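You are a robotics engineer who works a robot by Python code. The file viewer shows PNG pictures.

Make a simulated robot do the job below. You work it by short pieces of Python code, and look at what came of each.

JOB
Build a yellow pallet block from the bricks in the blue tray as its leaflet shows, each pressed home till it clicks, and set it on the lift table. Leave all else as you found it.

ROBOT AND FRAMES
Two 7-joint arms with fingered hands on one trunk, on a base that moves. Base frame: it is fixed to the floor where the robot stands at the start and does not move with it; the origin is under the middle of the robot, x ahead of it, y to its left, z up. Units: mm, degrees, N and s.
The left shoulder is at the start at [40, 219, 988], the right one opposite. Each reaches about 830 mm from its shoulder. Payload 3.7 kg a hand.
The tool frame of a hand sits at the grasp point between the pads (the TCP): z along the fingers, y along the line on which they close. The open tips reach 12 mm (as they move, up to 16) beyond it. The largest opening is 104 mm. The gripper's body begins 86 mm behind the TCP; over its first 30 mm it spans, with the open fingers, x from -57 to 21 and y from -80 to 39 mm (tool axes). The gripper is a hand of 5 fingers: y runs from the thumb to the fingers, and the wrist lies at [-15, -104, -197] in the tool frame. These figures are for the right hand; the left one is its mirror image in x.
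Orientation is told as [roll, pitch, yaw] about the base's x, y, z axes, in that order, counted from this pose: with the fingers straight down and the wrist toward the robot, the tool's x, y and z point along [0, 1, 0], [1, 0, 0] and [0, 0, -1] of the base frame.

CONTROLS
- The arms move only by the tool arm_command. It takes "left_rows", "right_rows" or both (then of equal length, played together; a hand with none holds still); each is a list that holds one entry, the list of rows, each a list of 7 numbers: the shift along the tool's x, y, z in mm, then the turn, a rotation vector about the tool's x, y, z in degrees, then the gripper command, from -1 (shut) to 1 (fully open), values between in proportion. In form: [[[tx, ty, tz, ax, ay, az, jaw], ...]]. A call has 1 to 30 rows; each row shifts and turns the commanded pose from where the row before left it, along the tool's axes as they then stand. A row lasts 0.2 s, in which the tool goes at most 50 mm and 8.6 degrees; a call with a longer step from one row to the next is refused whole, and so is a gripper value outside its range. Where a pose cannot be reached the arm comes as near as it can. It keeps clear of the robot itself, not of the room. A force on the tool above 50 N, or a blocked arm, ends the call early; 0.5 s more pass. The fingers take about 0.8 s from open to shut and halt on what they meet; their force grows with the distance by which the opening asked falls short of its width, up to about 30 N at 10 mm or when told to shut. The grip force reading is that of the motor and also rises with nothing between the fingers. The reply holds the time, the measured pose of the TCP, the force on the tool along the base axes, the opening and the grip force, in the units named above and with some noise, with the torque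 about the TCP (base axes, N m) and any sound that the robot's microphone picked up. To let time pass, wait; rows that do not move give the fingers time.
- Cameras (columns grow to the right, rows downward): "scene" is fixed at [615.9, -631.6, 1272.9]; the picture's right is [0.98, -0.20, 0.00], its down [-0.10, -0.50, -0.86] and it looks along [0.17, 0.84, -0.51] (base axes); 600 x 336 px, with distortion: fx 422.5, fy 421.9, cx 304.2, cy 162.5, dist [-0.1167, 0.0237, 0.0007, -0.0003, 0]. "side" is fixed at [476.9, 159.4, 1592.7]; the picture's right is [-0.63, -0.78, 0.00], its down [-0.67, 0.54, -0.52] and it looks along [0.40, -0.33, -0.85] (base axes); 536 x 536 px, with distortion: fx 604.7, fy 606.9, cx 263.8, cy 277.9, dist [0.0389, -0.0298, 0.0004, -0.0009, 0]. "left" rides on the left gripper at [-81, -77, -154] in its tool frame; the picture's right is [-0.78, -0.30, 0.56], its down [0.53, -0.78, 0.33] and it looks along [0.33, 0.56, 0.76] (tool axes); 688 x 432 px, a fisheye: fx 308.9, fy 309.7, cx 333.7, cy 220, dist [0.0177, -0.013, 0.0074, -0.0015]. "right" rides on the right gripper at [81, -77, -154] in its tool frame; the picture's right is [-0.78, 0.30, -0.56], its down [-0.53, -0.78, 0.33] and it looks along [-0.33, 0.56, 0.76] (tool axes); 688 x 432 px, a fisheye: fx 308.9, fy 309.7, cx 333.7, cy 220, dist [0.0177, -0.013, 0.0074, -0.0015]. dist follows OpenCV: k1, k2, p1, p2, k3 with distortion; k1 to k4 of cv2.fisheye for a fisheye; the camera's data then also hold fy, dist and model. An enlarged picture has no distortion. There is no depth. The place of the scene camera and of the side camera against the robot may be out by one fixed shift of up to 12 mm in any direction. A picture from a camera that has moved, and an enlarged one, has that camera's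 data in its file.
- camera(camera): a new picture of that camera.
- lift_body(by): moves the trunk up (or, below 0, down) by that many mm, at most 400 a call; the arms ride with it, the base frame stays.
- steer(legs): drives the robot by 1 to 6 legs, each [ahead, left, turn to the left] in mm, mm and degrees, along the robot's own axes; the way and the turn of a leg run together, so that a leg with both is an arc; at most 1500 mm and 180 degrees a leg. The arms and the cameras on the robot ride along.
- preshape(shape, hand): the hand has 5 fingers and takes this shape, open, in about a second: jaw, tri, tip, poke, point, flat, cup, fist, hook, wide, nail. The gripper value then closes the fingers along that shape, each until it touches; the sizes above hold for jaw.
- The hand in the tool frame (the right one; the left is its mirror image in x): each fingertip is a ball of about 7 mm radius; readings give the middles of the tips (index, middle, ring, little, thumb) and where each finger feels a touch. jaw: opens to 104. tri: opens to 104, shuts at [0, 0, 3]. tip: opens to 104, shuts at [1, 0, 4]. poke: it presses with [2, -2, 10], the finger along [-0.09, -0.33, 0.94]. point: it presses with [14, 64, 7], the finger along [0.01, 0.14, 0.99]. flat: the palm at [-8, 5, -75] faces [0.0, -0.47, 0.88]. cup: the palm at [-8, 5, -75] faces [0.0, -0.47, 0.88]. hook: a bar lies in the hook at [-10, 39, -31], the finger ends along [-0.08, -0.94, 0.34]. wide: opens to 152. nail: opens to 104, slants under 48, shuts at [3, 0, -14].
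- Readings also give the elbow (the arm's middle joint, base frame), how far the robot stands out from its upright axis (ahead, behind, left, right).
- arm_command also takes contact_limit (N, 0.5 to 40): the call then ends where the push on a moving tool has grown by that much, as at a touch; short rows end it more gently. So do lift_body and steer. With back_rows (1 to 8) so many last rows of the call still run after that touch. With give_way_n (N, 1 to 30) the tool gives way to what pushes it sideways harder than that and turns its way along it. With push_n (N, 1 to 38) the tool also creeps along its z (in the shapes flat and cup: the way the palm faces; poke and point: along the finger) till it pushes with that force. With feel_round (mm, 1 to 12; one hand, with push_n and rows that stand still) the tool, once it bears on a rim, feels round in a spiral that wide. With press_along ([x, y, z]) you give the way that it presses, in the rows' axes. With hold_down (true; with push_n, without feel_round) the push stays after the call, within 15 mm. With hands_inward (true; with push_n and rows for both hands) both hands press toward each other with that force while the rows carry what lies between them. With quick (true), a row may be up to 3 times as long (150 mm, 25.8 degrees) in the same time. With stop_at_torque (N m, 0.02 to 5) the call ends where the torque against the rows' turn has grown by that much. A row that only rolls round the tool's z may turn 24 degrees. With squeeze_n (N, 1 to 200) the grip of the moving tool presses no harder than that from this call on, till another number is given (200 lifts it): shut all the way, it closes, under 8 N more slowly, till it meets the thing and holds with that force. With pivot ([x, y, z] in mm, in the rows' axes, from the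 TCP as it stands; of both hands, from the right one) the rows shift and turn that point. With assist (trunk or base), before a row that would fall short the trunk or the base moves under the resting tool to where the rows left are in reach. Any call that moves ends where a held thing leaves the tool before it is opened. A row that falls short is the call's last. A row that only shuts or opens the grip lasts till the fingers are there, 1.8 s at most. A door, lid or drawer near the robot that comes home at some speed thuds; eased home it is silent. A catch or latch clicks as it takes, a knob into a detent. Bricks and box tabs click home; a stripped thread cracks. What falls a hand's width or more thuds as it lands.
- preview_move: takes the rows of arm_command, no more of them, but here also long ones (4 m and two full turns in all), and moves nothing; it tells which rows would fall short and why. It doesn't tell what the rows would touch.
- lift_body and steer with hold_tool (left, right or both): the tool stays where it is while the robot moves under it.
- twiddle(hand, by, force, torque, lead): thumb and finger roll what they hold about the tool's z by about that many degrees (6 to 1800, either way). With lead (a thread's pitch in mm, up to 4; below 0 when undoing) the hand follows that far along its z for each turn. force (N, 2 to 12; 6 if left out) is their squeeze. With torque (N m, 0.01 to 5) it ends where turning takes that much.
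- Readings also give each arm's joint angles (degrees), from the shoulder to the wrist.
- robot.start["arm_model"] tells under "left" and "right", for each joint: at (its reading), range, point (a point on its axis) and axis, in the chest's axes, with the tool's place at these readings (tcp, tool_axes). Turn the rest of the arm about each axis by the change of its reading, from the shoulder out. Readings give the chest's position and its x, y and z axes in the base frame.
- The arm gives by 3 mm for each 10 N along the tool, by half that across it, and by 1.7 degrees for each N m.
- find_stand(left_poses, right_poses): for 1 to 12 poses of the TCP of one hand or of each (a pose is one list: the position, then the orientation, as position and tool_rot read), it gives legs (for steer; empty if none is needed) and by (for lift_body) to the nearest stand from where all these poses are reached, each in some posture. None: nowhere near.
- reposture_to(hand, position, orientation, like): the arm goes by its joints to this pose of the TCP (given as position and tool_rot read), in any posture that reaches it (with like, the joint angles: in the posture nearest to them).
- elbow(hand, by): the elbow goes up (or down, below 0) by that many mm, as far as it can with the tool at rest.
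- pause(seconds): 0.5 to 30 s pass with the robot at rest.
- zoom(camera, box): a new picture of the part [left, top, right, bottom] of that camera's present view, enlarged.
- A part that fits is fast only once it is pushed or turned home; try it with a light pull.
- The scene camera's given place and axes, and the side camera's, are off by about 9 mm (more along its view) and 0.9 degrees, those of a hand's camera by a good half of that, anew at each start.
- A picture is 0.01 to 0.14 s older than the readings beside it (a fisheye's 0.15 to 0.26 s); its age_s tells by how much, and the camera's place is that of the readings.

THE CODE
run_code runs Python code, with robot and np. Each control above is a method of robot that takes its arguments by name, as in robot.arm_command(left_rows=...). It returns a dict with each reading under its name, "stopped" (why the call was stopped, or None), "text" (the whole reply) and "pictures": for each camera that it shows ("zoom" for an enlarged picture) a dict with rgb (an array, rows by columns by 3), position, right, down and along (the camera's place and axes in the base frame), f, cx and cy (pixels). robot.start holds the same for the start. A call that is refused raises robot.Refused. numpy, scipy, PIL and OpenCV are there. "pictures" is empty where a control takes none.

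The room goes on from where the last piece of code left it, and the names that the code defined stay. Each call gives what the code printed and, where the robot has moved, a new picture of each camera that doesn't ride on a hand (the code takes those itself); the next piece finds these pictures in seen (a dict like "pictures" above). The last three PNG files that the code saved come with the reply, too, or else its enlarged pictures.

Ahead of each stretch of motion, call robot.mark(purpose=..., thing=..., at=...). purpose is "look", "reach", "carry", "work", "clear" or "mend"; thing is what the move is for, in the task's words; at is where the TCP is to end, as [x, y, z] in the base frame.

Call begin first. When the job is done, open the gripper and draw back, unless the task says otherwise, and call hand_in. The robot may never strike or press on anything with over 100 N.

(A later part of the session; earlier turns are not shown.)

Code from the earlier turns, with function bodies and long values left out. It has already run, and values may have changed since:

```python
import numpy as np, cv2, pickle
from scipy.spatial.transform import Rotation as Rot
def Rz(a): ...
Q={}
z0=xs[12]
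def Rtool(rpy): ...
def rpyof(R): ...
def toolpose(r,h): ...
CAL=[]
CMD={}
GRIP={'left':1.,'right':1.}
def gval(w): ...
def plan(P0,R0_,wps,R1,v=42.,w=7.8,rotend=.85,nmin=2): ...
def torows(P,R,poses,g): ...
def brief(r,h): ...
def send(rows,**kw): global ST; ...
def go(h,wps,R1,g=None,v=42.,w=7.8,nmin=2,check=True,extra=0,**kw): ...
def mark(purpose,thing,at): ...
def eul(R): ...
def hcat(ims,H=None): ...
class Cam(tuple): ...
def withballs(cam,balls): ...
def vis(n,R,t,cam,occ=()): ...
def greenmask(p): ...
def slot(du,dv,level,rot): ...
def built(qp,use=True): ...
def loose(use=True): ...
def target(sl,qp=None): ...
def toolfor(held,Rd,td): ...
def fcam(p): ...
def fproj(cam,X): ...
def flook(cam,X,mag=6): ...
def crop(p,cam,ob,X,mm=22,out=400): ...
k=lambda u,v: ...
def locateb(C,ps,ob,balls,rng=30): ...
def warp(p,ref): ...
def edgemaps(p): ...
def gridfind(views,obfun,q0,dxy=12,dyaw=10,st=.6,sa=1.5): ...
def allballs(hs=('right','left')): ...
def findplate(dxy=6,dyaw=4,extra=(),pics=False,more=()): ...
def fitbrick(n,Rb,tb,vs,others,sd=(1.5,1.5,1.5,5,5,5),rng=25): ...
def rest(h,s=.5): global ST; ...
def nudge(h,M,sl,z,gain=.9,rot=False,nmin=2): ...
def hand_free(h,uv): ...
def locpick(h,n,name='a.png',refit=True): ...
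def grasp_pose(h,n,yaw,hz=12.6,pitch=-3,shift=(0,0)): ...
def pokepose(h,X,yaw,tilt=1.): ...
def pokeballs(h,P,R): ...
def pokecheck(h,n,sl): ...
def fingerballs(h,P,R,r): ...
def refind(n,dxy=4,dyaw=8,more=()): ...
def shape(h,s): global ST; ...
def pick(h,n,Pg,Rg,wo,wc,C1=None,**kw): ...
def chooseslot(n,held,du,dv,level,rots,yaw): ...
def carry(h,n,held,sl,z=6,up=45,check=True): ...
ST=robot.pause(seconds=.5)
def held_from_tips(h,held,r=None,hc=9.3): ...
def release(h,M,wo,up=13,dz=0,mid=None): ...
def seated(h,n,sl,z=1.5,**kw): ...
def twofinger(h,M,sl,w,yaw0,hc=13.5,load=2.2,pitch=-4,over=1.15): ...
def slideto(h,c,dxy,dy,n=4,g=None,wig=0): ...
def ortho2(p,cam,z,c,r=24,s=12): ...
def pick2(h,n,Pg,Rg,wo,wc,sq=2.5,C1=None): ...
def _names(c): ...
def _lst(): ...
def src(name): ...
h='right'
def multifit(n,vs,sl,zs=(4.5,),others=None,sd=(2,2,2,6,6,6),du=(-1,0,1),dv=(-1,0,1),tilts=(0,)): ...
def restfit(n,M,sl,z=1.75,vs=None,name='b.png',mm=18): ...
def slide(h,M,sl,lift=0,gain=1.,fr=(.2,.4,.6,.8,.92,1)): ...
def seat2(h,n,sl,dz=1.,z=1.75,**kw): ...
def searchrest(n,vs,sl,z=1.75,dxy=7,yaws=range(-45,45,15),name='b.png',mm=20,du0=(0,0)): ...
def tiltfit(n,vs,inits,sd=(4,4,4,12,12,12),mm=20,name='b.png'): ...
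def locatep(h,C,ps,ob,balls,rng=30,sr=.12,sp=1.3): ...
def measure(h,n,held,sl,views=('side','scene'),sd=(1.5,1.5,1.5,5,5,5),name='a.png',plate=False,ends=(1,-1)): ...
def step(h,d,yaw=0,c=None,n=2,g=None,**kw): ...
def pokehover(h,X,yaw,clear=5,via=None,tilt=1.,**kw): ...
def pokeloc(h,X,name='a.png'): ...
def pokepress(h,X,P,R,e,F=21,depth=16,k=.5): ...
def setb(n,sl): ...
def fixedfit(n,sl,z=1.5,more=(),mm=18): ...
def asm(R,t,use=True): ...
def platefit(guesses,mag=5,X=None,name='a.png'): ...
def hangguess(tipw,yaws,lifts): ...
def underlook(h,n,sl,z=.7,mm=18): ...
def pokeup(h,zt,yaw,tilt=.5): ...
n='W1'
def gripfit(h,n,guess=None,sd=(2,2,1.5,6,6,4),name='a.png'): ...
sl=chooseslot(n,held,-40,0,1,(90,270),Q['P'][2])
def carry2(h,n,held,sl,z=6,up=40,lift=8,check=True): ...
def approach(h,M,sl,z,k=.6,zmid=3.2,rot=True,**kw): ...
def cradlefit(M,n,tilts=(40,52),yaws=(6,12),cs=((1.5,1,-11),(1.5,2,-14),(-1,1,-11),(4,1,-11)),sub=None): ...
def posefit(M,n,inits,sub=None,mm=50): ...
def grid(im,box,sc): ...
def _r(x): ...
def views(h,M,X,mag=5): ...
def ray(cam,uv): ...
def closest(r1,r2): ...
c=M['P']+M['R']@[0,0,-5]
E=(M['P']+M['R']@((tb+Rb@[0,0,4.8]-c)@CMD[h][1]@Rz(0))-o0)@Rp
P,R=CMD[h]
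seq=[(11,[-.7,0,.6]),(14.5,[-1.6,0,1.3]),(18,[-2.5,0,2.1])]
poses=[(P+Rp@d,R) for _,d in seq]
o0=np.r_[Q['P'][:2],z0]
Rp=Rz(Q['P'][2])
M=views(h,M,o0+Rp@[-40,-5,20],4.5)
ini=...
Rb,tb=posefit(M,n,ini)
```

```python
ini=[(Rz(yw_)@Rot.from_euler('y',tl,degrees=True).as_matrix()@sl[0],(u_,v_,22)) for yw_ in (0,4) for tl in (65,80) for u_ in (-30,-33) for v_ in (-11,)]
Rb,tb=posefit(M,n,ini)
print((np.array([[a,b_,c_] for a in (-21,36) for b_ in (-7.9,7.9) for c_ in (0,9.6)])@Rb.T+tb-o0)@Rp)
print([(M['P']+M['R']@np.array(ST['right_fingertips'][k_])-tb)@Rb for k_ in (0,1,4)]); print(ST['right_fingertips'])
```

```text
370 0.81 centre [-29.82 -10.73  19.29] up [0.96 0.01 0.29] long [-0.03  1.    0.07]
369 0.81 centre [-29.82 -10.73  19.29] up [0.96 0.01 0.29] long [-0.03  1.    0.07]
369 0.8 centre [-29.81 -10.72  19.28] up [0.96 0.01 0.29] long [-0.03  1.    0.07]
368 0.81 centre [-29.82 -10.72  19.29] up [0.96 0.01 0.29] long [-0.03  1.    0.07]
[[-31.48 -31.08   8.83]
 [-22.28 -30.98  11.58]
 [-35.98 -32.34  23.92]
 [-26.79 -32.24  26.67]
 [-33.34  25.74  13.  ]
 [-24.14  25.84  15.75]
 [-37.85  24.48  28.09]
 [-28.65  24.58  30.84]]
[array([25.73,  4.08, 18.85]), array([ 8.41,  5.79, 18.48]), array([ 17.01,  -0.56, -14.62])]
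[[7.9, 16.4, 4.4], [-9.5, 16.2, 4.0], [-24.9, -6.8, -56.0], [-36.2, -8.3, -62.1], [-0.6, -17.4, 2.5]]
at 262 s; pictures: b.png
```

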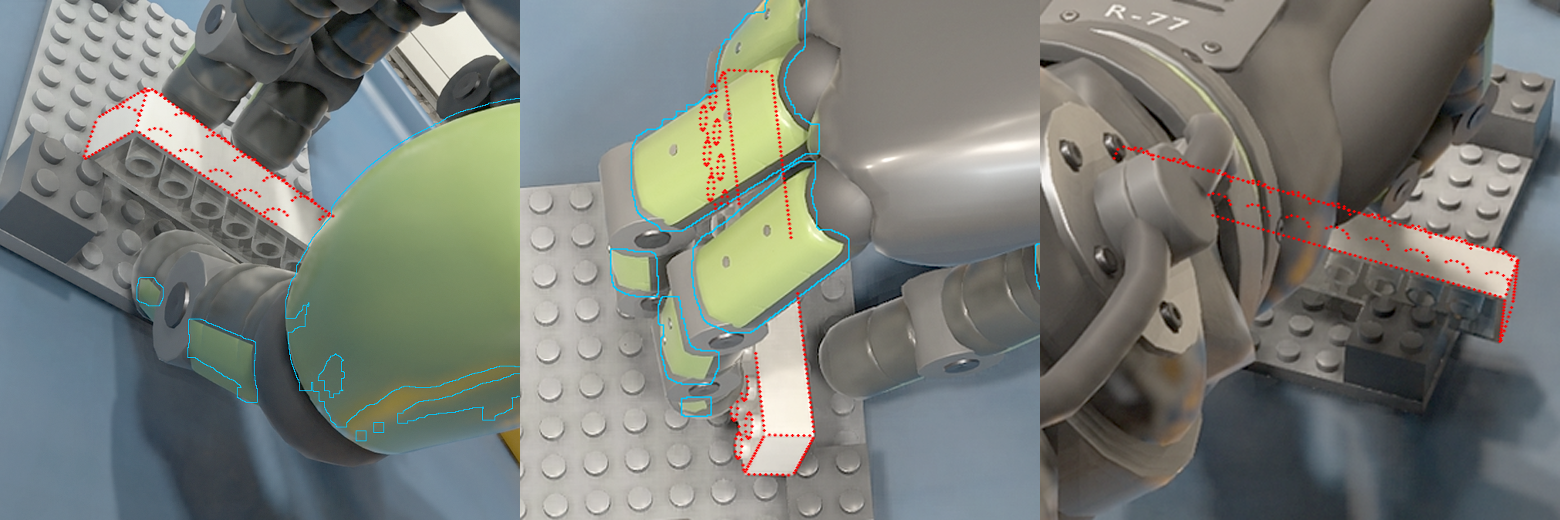

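```python
P,R=CMD[h]; Rp=Rz(Q['P'][2]); poses=[(P+Rp@[a,0,z],R) for a,z in ((0,3.2),(-1.5,3.6),(-3.5,3.6),(-5.5,3.6),(-7.2,3.6),(-8.2,3.6))]
r=send({h:torows(P,R,poses,GRIP[h])}); CMD[h]=poses[-1]; rest(h,.8)
M=measure(h,n,(M['R'].T@Rb,(tb-M['P'])@M['R']),sl,sd=(4,4,4,12,12,12),plate=(3,3),ends=(1,))
o0=np.r_[Q['P'][:2],z0]; Rp=Rz(Q['P'][2]); M=views(h,M,o0+Rp@[-40,-5,20],4.5)
ini=[(Rz(yw_)@Rot.from_euler('y',tl,degrees=True).as_matrix()@sl[0],(u_,-11,20)) for yw_ in (0,6) for tl,u_ in ((0,-38),(0,-42),(30,-35),(50,-33))]
Rb,tb=posefit(M,n,ini)
print((np.array([[a,b_,0] for a in (-21,39) for b_ in (-7.9,7.9)])@Rb.T+tb-o0)@Rp)
print([(M['P']+M['R']@np.array(ST['right_fingertips'][k_])-o0)@Rp for k_ in (0,1,4)])
```

```text
right t 263.8 stop None pos [775.7  -46.57 782.6 ] rot [0.1, -29.0, 56.9] F [0.4, 0.4, 1.0] w 18.3 gf 0.1 tips [9.2, 15.9, 3.9] [-0.6, -17.4, 2.5] elb [535.6, -456.8, 989.7]
    ['right_touch: [[9.1, 11.8, 6.3], -, -, -, -]', "right joints allow a turn about the tool's z of: [130.0, -280.0]"]
plate [805.79 -15.49  56.65] moved [ 0.02 -0.02  0.01] inl 0.75 2138
tool [776.42 -47.28 782.72] [  0.12 -28.89  56.89] err [ 0.45  0.09 -0.01] read-vis [-0.53  0.61 -0.22] inl 0.78 1626 [0.06 0.07 0.12]
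brick off (u,v,z) [  3.   -11.31   2.6 ] rot [ 9.7  53.52 13.89] (plate axes) inl 0.46 [('right', 102, 192), ('scene', 134, 237)] sd [0.14 0.1  0.11 0.24 0.19 0.16] slip [ 3.18  3.42 -2.4  17.54 -8.23  2.45]
   tips in brick [array([27.82,  2.53, 17.83]), array([ 19.63,   9.17, -15.27])] F [0.02, 0.5, 0.57]
450 0.73 centre [-30.36 -10.66  18.04] up [ 0.52 -0.01  0.85] long [-0.16  0.98  0.1 ]
440 0.71 centre [-30.44 -10.67  18.12] up [ 0.52 -0.    0.85] long [-0.15  0.98  0.1 ]
430 0.7 centre [-30.72 -10.7   18.33] up [ 0.52 -0.    0.85] long [-0.15  0.98  0.09]
340 0.6 centre [-33.05 -10.76  20.14] up [0.52 0.01 0.86] long [-0.08  1.    0.04]
[[-22.96 -29.81   7.77]
 [-36.22 -32.74  15.85]
 [-32.29  29.15  13.85]
 [-45.55  26.22  21.92]]
[array([-26.94,  16.34,  30.67]), array([-25.96,  -1.96,  30.9 ]), array([-56.72,   6.41,  15.79])]
at 265 s; pictures: scene, side, a.png, b.png
```

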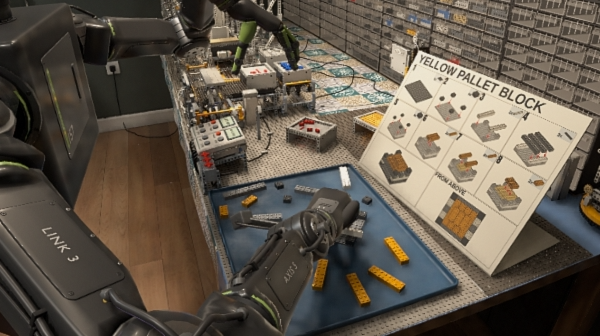

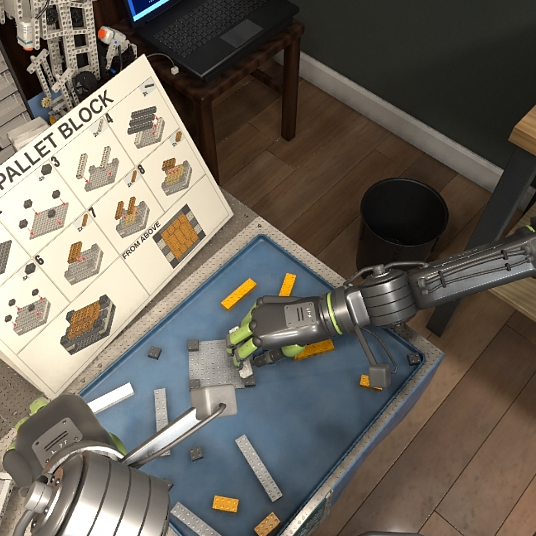

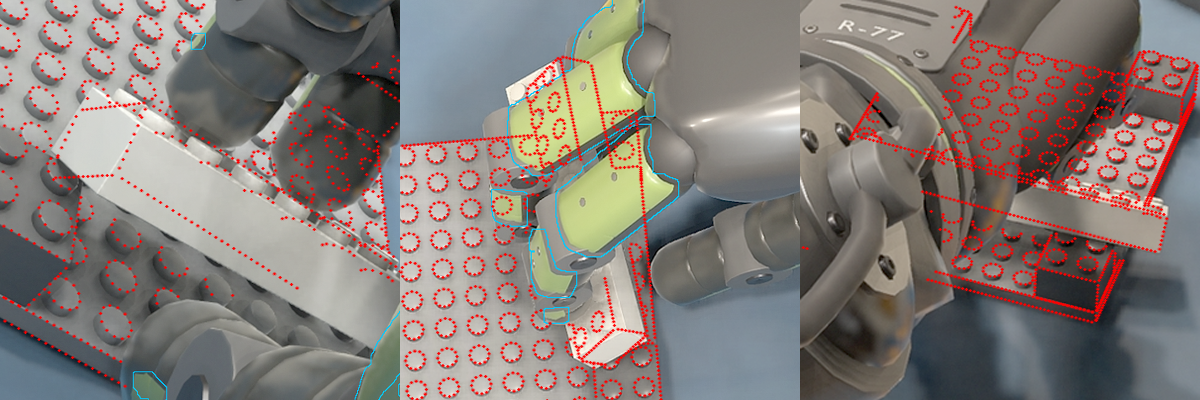

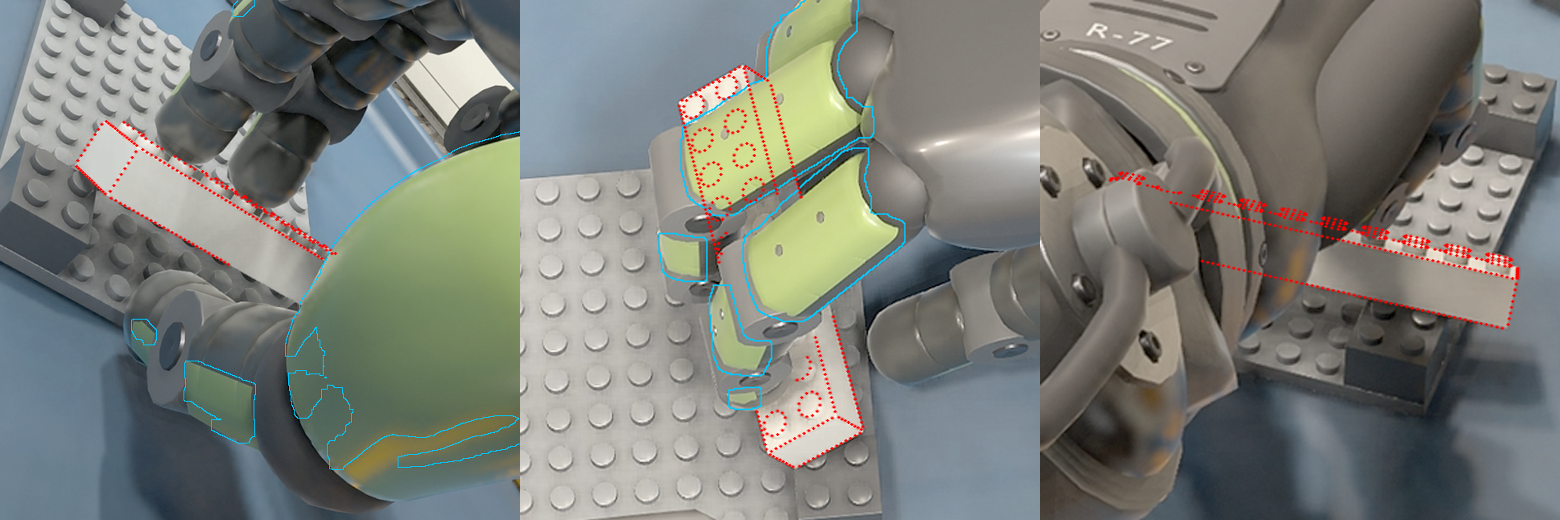

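```python
Rp=Rz(Q['P'][2]); P,R=CMD[h]; Rt=Rz(Q['P'][2]+8)@Rtool([0,22,0]); mid=o0+Rp@[-28,-7,41]; Pt=mid-Rt@[0,0,3.4]
mark('mend','white 2x10 brick',Pt)
poses=[(P+[0,0,2.5],R)]+plan(P+[0,0,2.5],R,[P+[0,0,10],Pt],Rt,v=8,w=7.5)
gs=[gval(w_) for w_ in np.linspace(22,32,len(poses))]
pv=robot.preview_move(right_rows=[torows(P,R,poses,gs)])['text']; print(pv[:300])
assert pv.startswith('every')
r=send({h:torows(P,R,poses,gs)}); CMD[h]=poses[-1]; rest(h,.6)
findplate(2,2); o0=np.r_[Q['P'][:2],z0]; Rp=Rz(Q['P'][2]); P,R=CMD[h]
M=measure(h,n,(R.T@Rb,(tb-P)@R),sl,sd=(4,4,4,12,12,12),ends=(1,))
M=views(h,M,o0+Rp@[-30,-5,16],4.5)
ini=[(Rz(yw_)@Rot.from_euler('x',sl_,degrees=True).as_matrix()@Rot.from_euler('y',tl,degrees=True).as_matrix()@sl[0],(u_,-11,z_)) for yw_,sl_ in ((2,0),(9,5)) for tl,u_,z_ in ((31,-30,18),(45,-27,15),(0,-22,10),(90,-22,13),(60,-27,14))]
Rb,tb=posefit(M,n,ini)
print((np.array([[a,b_,0] for a in (-21,39) for b_ in (-7.9,7.9)])@Rb.T+tb-o0)@Rp)
```

```text
every row is in reach
right fingertips at the last pose, as now bent (base frame): [[783.0, -30.0, 788.0], [800.0, -37.0, 788.0], [815.0, -44.0, 852.0], [825.0, -47.0, 858.0], [779.0, -61.0, 801.0]]
right t 267.8 stop None pos [798.68 -42.34 800.51] rot [0.2, 21.7, 64.6] F [-0.5, -0.1, 0.1] w 30.7 gf 0.0 tips [9.7, 23.0, 3.6] [-0.7, -24.6, 3.2] elb [638.7, -296.4, 1149.8]
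    ["right joints allow a turn about the tool's z of: [140.0, -60.0]"]
plate [805.78 -15.47  56.65] moved [-0.02  0.02  0.  ] inl 0.77 2547
tool [797.56 -42.52 800.65] [ 0.04 21.68 64.6 ] err [ 0.77 -0.94  0.17] read-vis [ 0.62 -0.12 -0.34] inl 0.67 1614 [0.14 0.15 0.09]
brick off (u,v,z) [  4.46 -10.75   2.92] rot [ 8.56 41.51 13.56] (plate axes) inl 0.73 [('right', 91, 402), ('scene', 222, 246)] sd [0.04 0.04 0.05 0.25 0.13 0.1 ] slip [-1.86 -0.84  1.09 -9.89  5.22  0.1 ]
   tips in brick [array([ 13.11, -11.16,  30.66]), array([ 4.71, 34.36, 15.43])] F [0.11, -0.23, -0.63]
880 0.83 centre [-25.66 -10.25  12.32] up [0.77 0.   0.64] long [ 0.  1. -0.]
879 0.83 centre [-25.66 -10.25  12.32] up [0.77 0.   0.64] long [ 0.  1. -0.]
879 0.83 centre [-25.66 -10.25  12.32] up [0.77 0.   0.64] long [ 0.  1. -0.]
415 0.6 centre [-26.53 -10.42  13.2 ] up [0.76 0.02 0.65] long [-0.08  1.    0.06]
[[-24.35 -31.27   3.23]
 [-34.41 -31.23  15.41]
 [-24.29  28.73   3.07]
 [-34.35  28.77  15.26]]
at 268 s; pictures: scene, side, a.png, b.png
```

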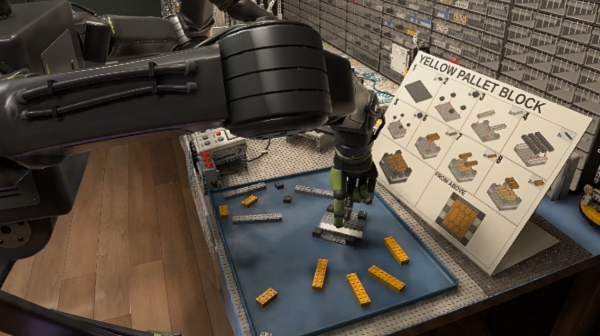

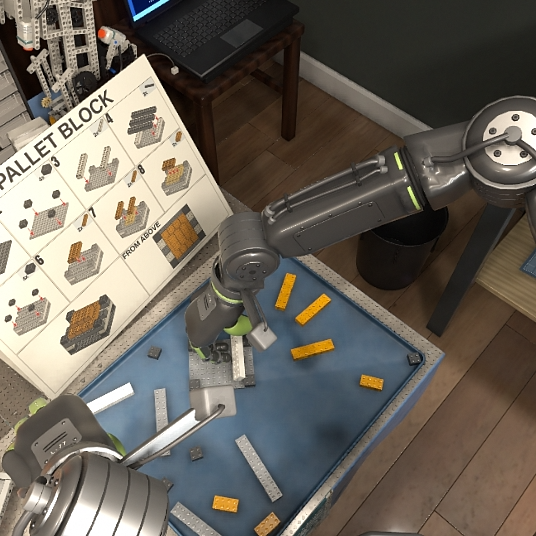

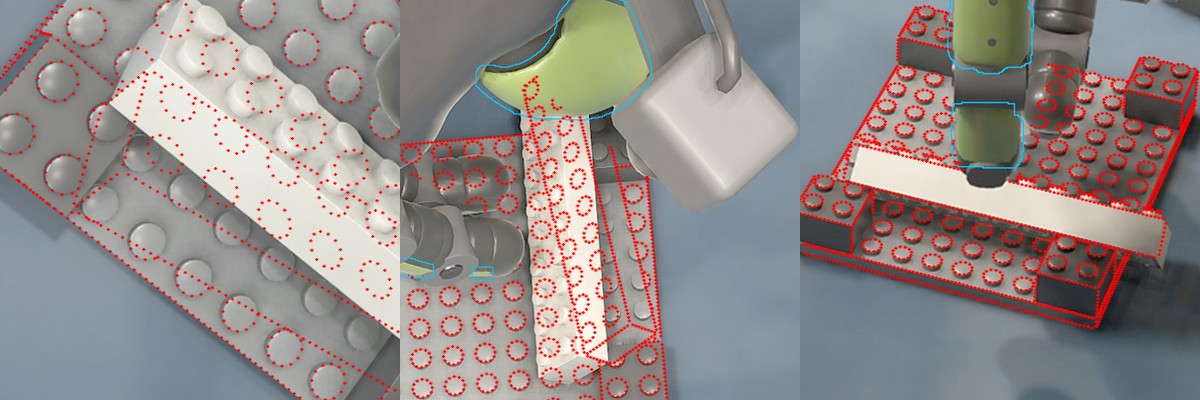

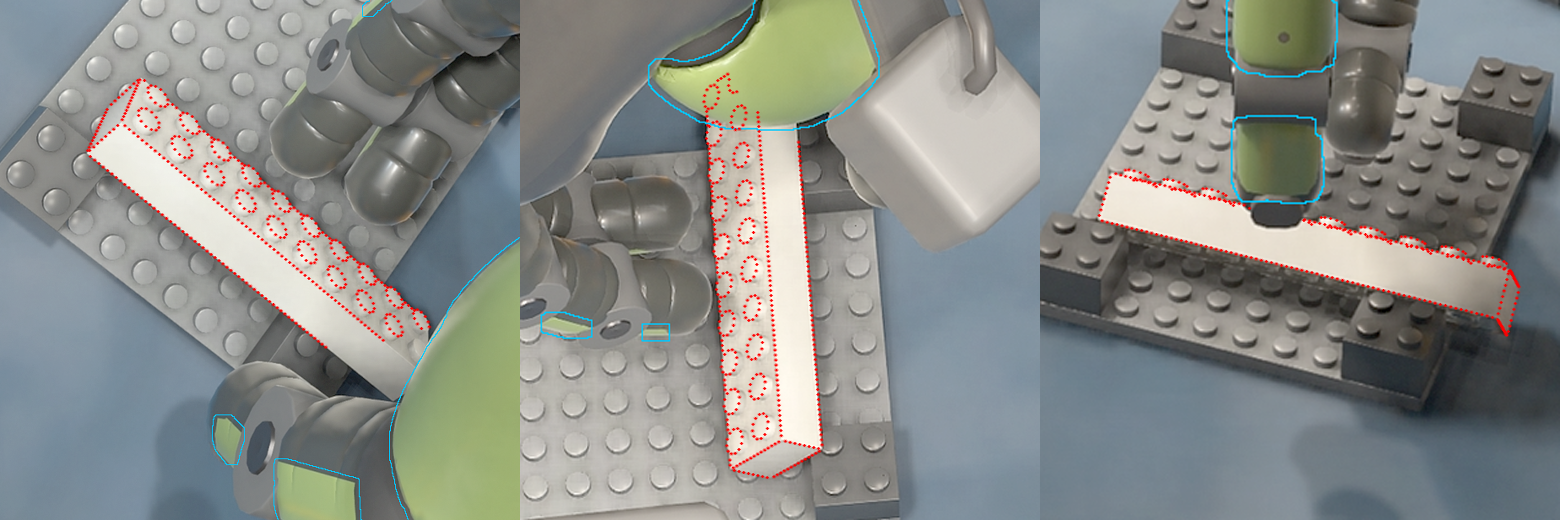

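```python
def leanR(lean,yaw,pitch=-1):
    Rp=Rz(Q['P'][2]); return Rp@Rot.from_euler('y',lean,degrees=True).as_matrix()@Rp.T@Rz(yaw)@Rtool([0,pitch,0])
Rg=leanR(15,Q['P'][2]-90); mid=o0+Rp@[-24.6,-10.25,15.0]; Pg=mid-Rg@[2,0,3.0]
mark('mend','white 2x10 brick',Pg)
P=CMD[h][0]; Ph=Pg+[0,0,38]
r=go(h,[P+[0,0,12],Ph],Rg,gval(90))
shape(h,'tip')
r=go(h,[Pg+[0,0,16]],Rg,gval(92),v=9); rest(h); print(ST['right_fingertips'])
findplate(2,2); P,R=CMD[h]
M=measure(h,n,(R.T@Rb,(tb-P)@R),sl,sd=(1,1,1,3,3,3)); print([(M['P']+M['R']@np.array(ST['right_fingertips'][k_])-o0)@Rp for k_ in (0,4)])
```

```text
right t 271.6 stop None pos [801.08 -42.33 811.51] rot [-14.9, -1.2, -33.0] F [0.2, 0.1, -0.3] w 90.8 gf 0.1 tips [9.3, 51.9, 4.4] [-0.2, -52.8, 2.7] elb [650.5, -217.3, 1120.7]
    ["right joints allow a turn about the tool's z of: [70.0, -170.0]"]
right t 272.5 stop None pos [800.98 -42.13 811.41] rot [-15.1, -1.2, -32.9] F [-0.1, 0.3, 0.4] w 99.2 gf 0.1 tips [-0.3, 59.2, 1.9] [-0.1, -59.0, 1.7] elb [650.5, -217.3, 1120.7]
right t 273.8 stop None pos [801.09 -43.34 790.51] rot [-15.0, -1.2, -32.9] F [0.6, 0.6, -0.3] w 89.4 gf 0.1 tips [-0.3, 53.3, 4.2] [0.1, -54.1, 3.2] elb [649.7, -214.7, 1107.4]
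    ["right joints allow a turn about the tool's z of: [70.0, -170.0]"]
[[-0.3, 53.3, 4.2], [-9.0, -3.7, -47.5], [-24.9, -6.8, -56.0], [-36.2, -8.3, -62.1], [0.1, -54.1, 3.2]]
plate [805.71 -15.44  56.71] moved [-0.06  0.03  0.05] inl 0.71 2046
tool [800.98 -42.55 791.08] [-15.02  -1.2  -32.78] err [0.84 0.04 0.33] read-vis [ 0.91 -0.29  0.44] inl 0.74 2086 [0.08 0.05 0.07]
brick off (u,v,z) [ 10.77 -10.14  -3.49] rot [-0.02 49.58 -0.07] (plate axes) inl 0.66 [('right', 336, 533), ('right', 355, 533), ('scene', 309, 328)] sd [0.01 0.02 0.02 0.11 0.07 0.03] slip [-1.    0.17 -0.23  0.96 -0.18 -0.25]
   tips in brick [array([-54.17,  15.15,  17.01]), array([53.22, 14.38, 15.79])] F [0.41, -0.05, 0.07]
[array([-26.1 , -64.26,  31.89]), array([-26.52,  43.13,  30.49])]
at 274 s; pictures: scene, side, a.png
```

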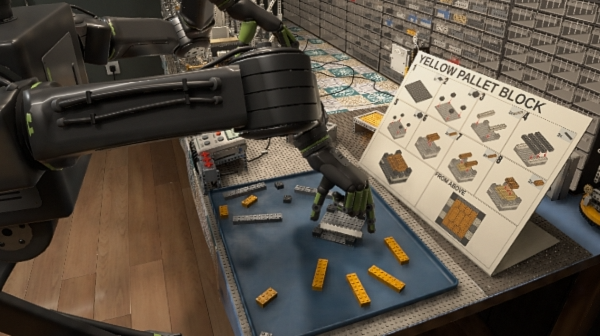

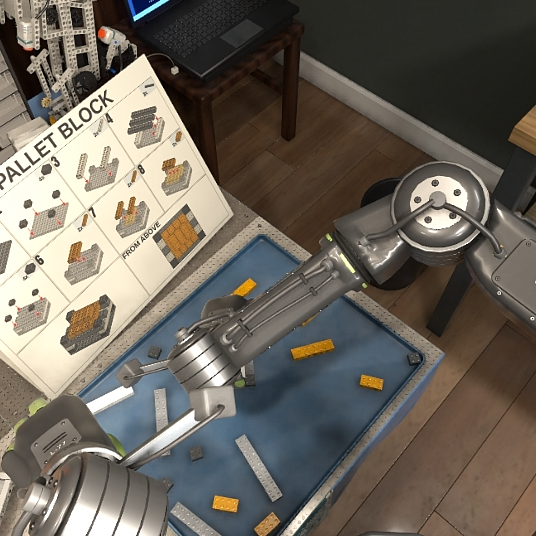

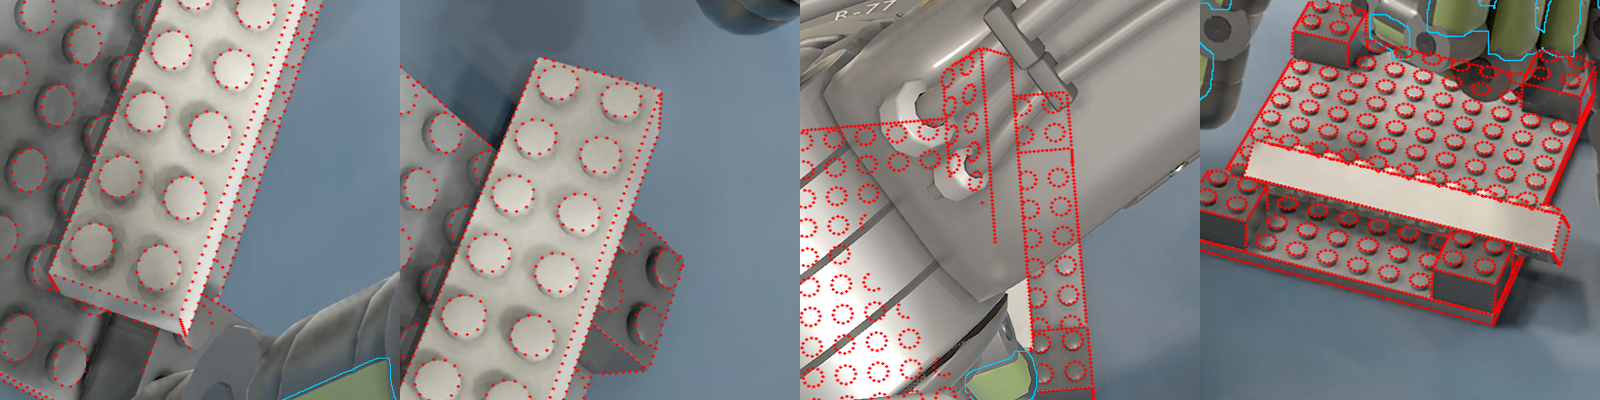

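```python
Rb,tb=M['Rb'],M['tb']; P0,R0_=CMD[h]; e=M['P']-P0; CAL.append((h,*toolpose(ST,h),M['C'],1.))
Rg=leanR(15,Q['P'][2]-90,-.3); o0=np.r_[Q['P'][:2],z0]; Rp=Rz(Q['P'][2])
mid=o0+Rp@[-24.7,-10.15,14.9]; Pg=mid-Rg@[0,-.4,3.6]-.5*e
poses=plan(P0,R0_,[Pg+[0,0,7],Pg],Rg,v=6,nmin=3); kk=len(poses); poses+=[poses[-1]]*3
r=send({h:torows(P0,R0_,poses,[gval(92)]+[gval(88)]*(kk)+[gval(72)]*2)},squeeze_n=4); CMD[h]=(Pg+.5*e,Rg); rest(h); brief(ST,h)
P,R=CMD[h]; M=measure(h,n,(R.T@Rb,(tb-P)@R),sl,sd=(1.5,1.5,1.5,5,5,3),plate=(2,2))
```

```text
right t 276.6 stop None pos [802.2  -42.65 774.42] rot [-14.9, -0.5, -32.9] F [-0.2, 0.6, 0.4] w 76.4 gf 3.9 tips [1.1, 45.4, 4.0] [0.2, -45.9, 3.2] elb [645.3, -215.7, 1093.9]
    ['left_mean force: [-0.19, 0.15, 0.2]', 'right_mean force: [0.16, 0.11, 0.24]', 'right_touch: [[-0.1, 39.7, 3.8], -, -, -, [0.1, -40.6, 2.4]]', "right joints allow a turn about the tool's z of: [60.0, -160.0]"]
right t 277.1 stop None pos [802.2  -42.55 774.42] rot [-14.9, -0.5, -32.9] F [-0.3, 0.0, -0.1] w 78.6 gf 3.8 tips [1.1, 45.4, 4.0] [0.2, -45.9, 3.2] elb [645.3, -215.7, 1093.9]
    ['left_mean force: [0.06, -0.23, -0.13]', 'right_mean force: [0.24, 0.43, 0.08]', 'right_touch: [[-0.3, 39.4, 4.7], -, -, -, [-0.2, -38.6, 4.6]]']
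plate [805.37 -15.87  57.02] moved [-0.34 -0.43  0.31] inl 0.72 1716
tool [801.37 -41.49 774.91] [-14.86  -0.55 -32.93] err [-0.1 -0.4  0.2] read-vis [ 0.83 -1.06 -0.49] inl 0.72 1792 [0.08 0.05 0.07]
brick off (u,v,z) [ 10.78 -10.2   -3.44] rot [-0.05 49.69 -0.05] (plate axes) inl 0.68 [('right', 245, 422), ('right', 316, 422), ('scene', 285, 296)] sd [0.01 0.03 0.02 0.12 0.08 0.04] slip [-0.08 -0.08 -0.16 -0.08  0.34  0.07]
   tips in brick [array([-45.83,   0.53,   7.85]), array([45.48,  1.16,  7.38])] F [0.24, 0.43, 0.08]
at 277 s; pictures: scene, side, a.png
```

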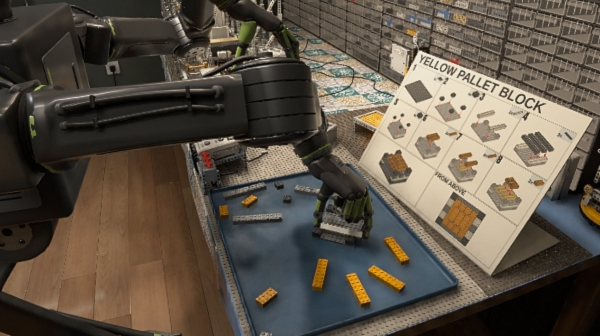

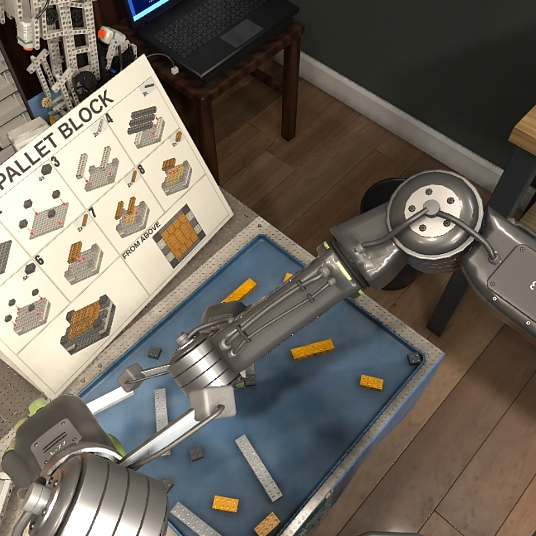

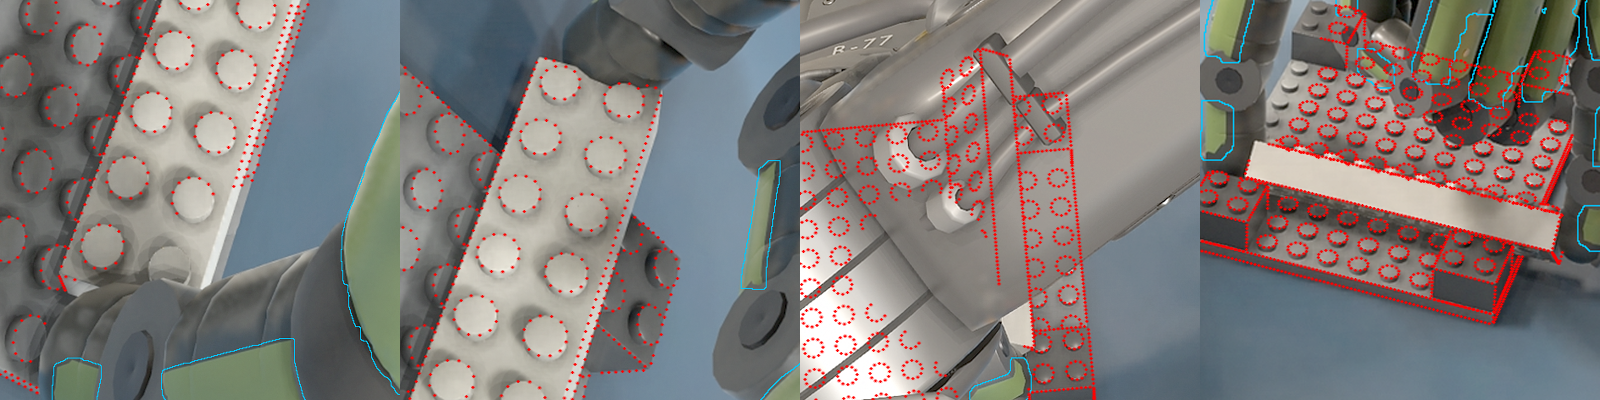

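```python
held=M['held']; Rd,td=target(sl); Rp=Rz(Q['P'][2])
Rd2=Rp@Rot.from_euler('y',8,degrees=True).as_matrix()@Rp.T@Rd
Pt,Rt=toolfor(held,Rd2,td+[0,0,7]); print(rpyof(Rt))
mark('carry','white 2x10 brick',Pt)
P,R=CMD[h]; P1=P+Rp@[.6,0,3]; P2=P+Rp@[1,0,10]
poses=[(P1,R),(P2,R)]+plan(P2,R,[P2+[0,0,10],Pt+[0,0,7],Pt],Rt,v=10,w=7.5)
pv=robot.preview_move(right_rows=[torows(P,R,poses,GRIP[h])])['text']; assert pv.startswith('every'),pv
r=send({h:torows(P,R,poses,GRIP[h])}); CMD[h]=poses[-1]; rest(h)
M=measure(h,n,held,sl,sd=(1.5,1.5,1.5,8,8,3),plate=(2,2))
```

```text
[ 26.83  -0.43 -33.28]
right t 279.3 stop None pos [785.2  -52.36 786.41] rot [26.8, -0.4, -33.1] F [0.3, -1.2, 0.2] w 75.1 gf 4.2 tips [1.1, 45.4, 4.0] [0.5, -46.5, 2.0] elb [628.6, -349.4, 1075.0]
    ['right_touch: [[0.0, 40.4, 3.5], -, -, -, [0.0, -40.6, 3.1]]', "right joints allow a turn about the tool's z of: [70.0, -360.0]"]
plate [805.41 -15.83  57.09] moved [0.04 0.05 0.08] inl 0.72 1938
tool [784.01 -51.71 786.28] [ 26.83  -0.49 -33.07] err [ 1.17 -0.41 -0.43] read-vis [ 1.19 -0.55  0.23] inl 0.61 1916 [0.14 0.14 0.1 ]
brick off (u,v,z) [ 0.38 -1.46  6.62] rot [0.62 7.6  0.12] (plate axes) inl 0.7 [('right', 230, 393), ('right', 276, 393), ('side', 251, 437)] sd [0.05 0.03 0.12 0.16 0.16 0.02] slip [ 0.37 -0.1   0.06  0.71  0.35 -0.11]
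   tips in brick [array([-45.42,   0.61,   8.32]), array([46.5 ,  1.7 ,  7.91])] F [0.27, 0.18, -0.23]
at 280 s; pictures: scene, side, a.png
```

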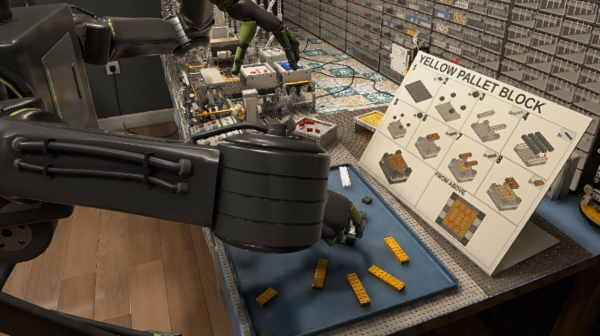

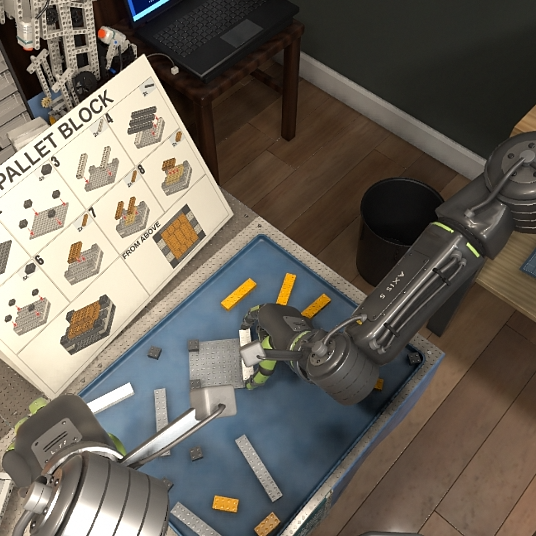

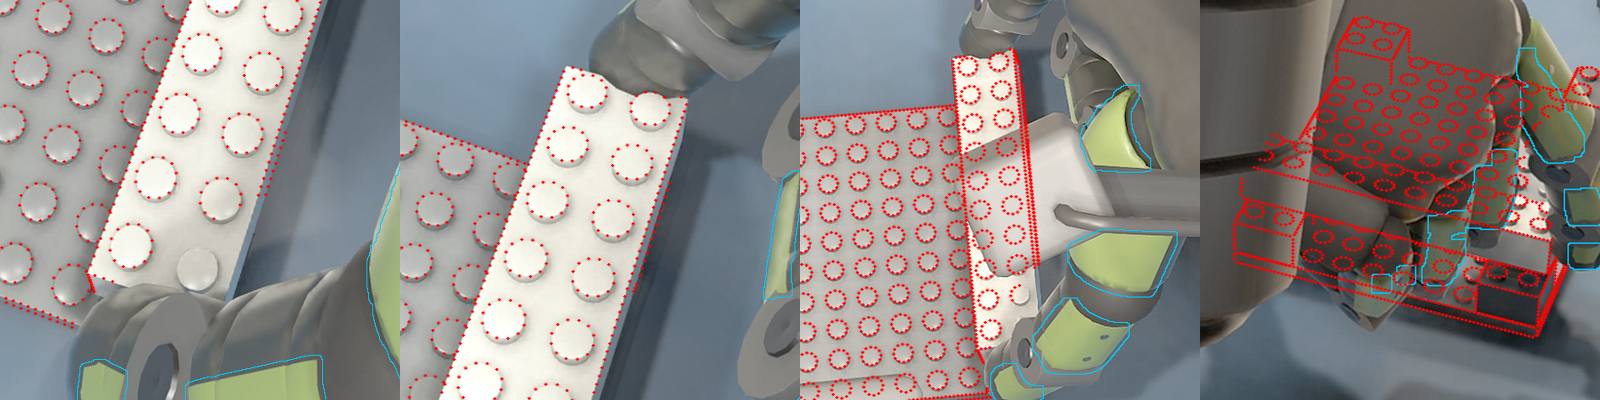

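```python
r=approach(h,M,sl,.7,k=.6,zmid=3.4)
M=measure(h,n,M['held'],sl,sd=(1.5,1.5,1.5,4,4,3),plate=(1.5,1.5))
```

```text
right t 281.7 stop None pos [780.9  -52.37 780.61] rot [34.3, -1.2, -33.3] F [0.1, -2.1, 2.9] w 74.9 gf 3.9 tips [1.1, 45.4, 4.0] [0.5, -46.5, 2.0] elb [609.8, -376.9, 1033.5]
    ['right_touch: [[0.2, 40.0, 4.1], -, -, -, [2.2, -40.2, 3.9]]', "right joints allow a turn about the tool's z of: [80.0, -90.0]"]
plate [805.4  -15.82  57.11] moved [-0.01  0.    0.02] inl 0.73 2047
tool [781.06 -52.53 780.  ] [ 34.32  -1.08 -33.17] err [-0.67 -0.19  0.02] read-vis [-0.26  0.16  0.51] inl 0.62 1960 [0.11 0.13 0.09]
brick off (u,v,z) [-0.63  0.11  1.48] rot [-0.11 -0.02 -0.05] (plate axes) inl 0.74 [('right', 228, 393), ('right', 266, 393), ('side', 344, 388)] sd [0.05 0.02 0.09 0.17 0.14 0.02] slip [ 0.24 -0.27  0.77  0.06 -0.15 -0.1 ]
   tips in brick [array([-45.07,   0.42,   7.48]), array([46.84,  1.67,  7.23])] F [0.28, -0.76, 2.1]
at 282 s; pictures: scene, side, a.png
```

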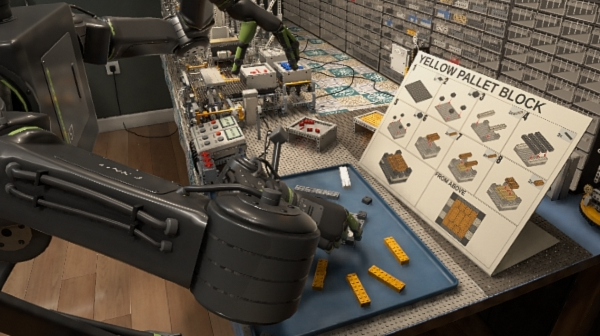

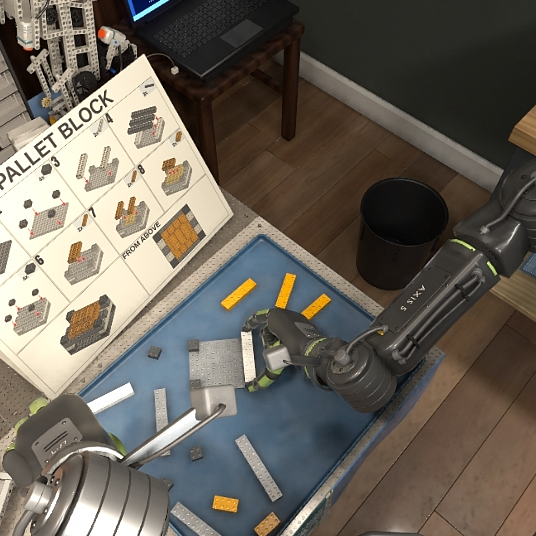

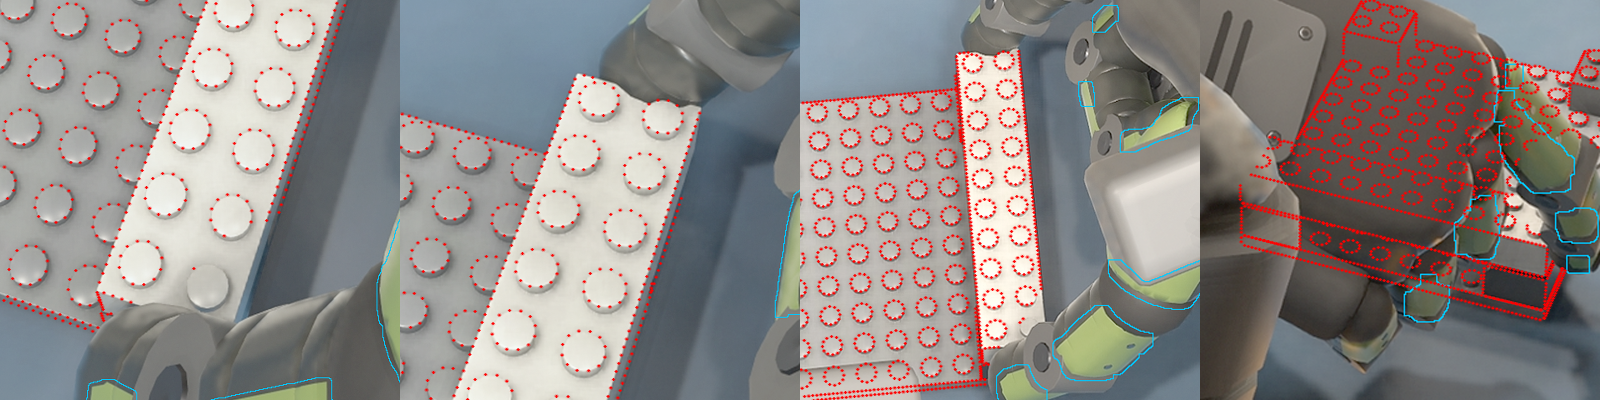

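```python
step(h,[.85,-.1,0],n=2)
M=measure(h,n,M['held'],sl,sd=(1.5,1.5,1.5,4,4,3),plate=(1.5,1.5))
```

```text
right t 282.6 stop None pos [780.6  -52.37 780.61] rot [34.4, -1.0, -33.2] F [1.1, -0.3, 1.9] w 74.9 gf 4.4 tips [1.1, 45.4, 4.0] [0.5, -46.5, 2.0] elb [609.8, -376.9, 1033.5]
    ['right_touch: [[-0.1, 41.1, 3.5], -, -, -, [0.9, -39.6, 2.9]]', "right joints allow a turn about the tool's z of: [80.0, -90.0]"]
plate [805.41 -15.81  57.12] moved [0.   0.02 0.01] inl 0.71 2032
tool [780.87 -52.41 780.13] [ 34.39  -1.04 -33.13] err [-1.41 -0.74  0.16] read-vis [-0.27  0.15  0.57] inl 0.63 1951 [0.11 0.13 0.09]
brick off (u,v,z) [-0.62  0.14  1.33] rot [-0.14  0.    0.02] (plate axes) inl 0.73 [('right', 237, 394), ('right', 267, 394), ('side', 351, 385)] sd [0.04 0.02 0.09 0.17 0.14 0.02] slip [ 0.19 -0.08 -0.29 -0.12 -0.01  0.04]
   tips in brick [array([-44.88,   0.49,   7.71]), array([47.04,  1.68,  7.58])] F [0.87, -0.84, 1.38]
at 283 s; pictures: scene, side, a.png
```

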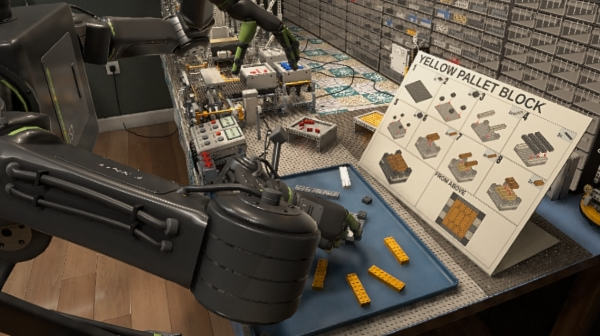

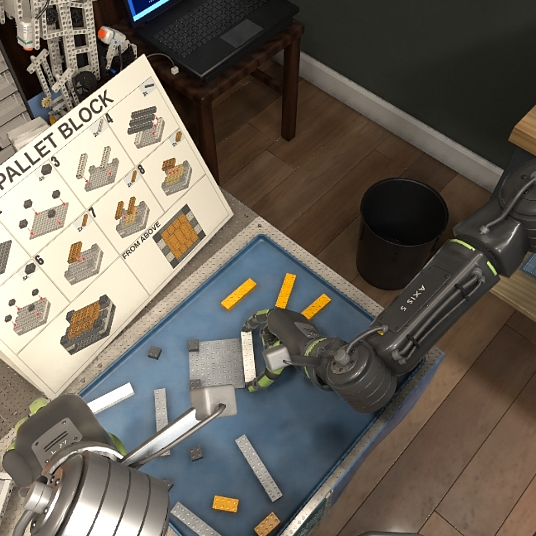

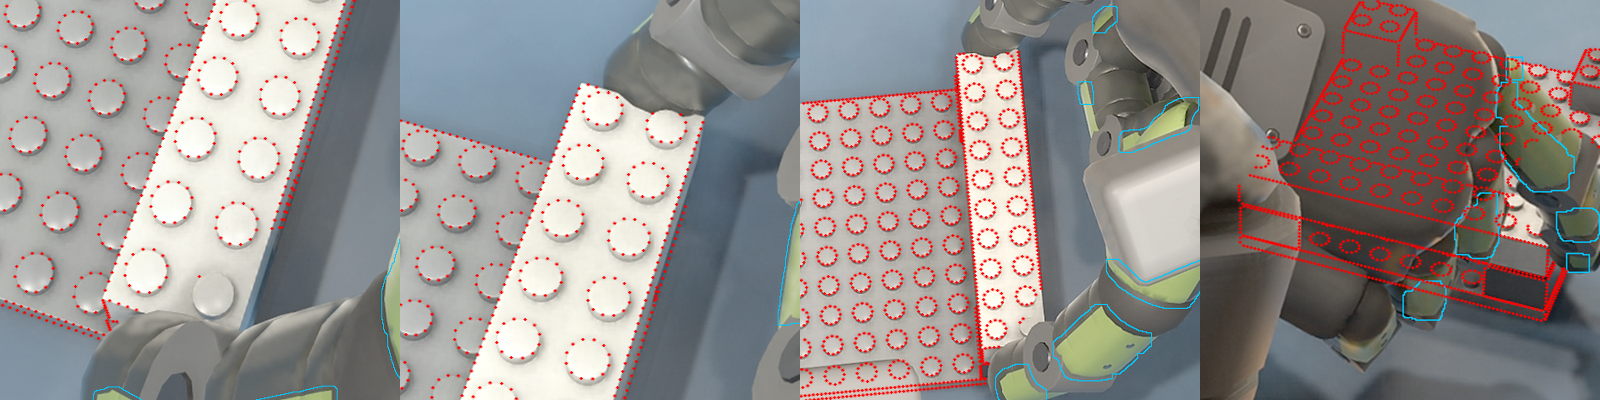

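```python
step(h,[1.0,0,0],n=2)
M=measure(h,n,M['held'],sl,sd=(1.5,1.5,1.5,4,4,3),plate=(1.5,1.5))
```

```text
right t 283.7 stop None pos [782.3  -51.67 780.31] rot [34.4, -1.0, -33.2] F [0.1, -1.1, 0.7] w 74.9 gf 4.2 tips [1.1, 45.4, 4.0] [0.5, -46.5, 2.0] elb [610.1, -377.7, 1030.7]
    ['right_touch: [[0.0, 39.4, 4.3], -, -, -, [0.5, -40.2, 3.2]]', "right joints allow a turn about the tool's z of: [80.0, -90.0]"]
plate [805.36 -14.4   57.04] moved [-0.05  1.41 -0.08] inl 0.68 2117
tool [781.59 -50.68 780.14] [ 34.41  -1.03 -33.14] err [-1.23  0.15  0.16] read-vis [ 0.71 -0.78  0.27] inl 0.63 1974 [0.11 0.13 0.09]
brick off (u,v,z) [-0.05 -0.18  1.1 ] rot [-0.13  0.22 -0.01] (plate axes) inl 0.74 [('right', 256, 417), ('right', 284, 417), ('side', 346, 385)] sd [0.04 0.02 0.09 0.14 0.12 0.02] slip [-0.24  0.03 -0.23 -0.2   0.13 -0.1 ]
   tips in brick [array([-45.1 ,   0.32,   7.94]), array([46.82,  1.67,  7.8 ])] F [0.11, -0.54, 0.56]
at 284 s; pictures: scene, side, a.png
```

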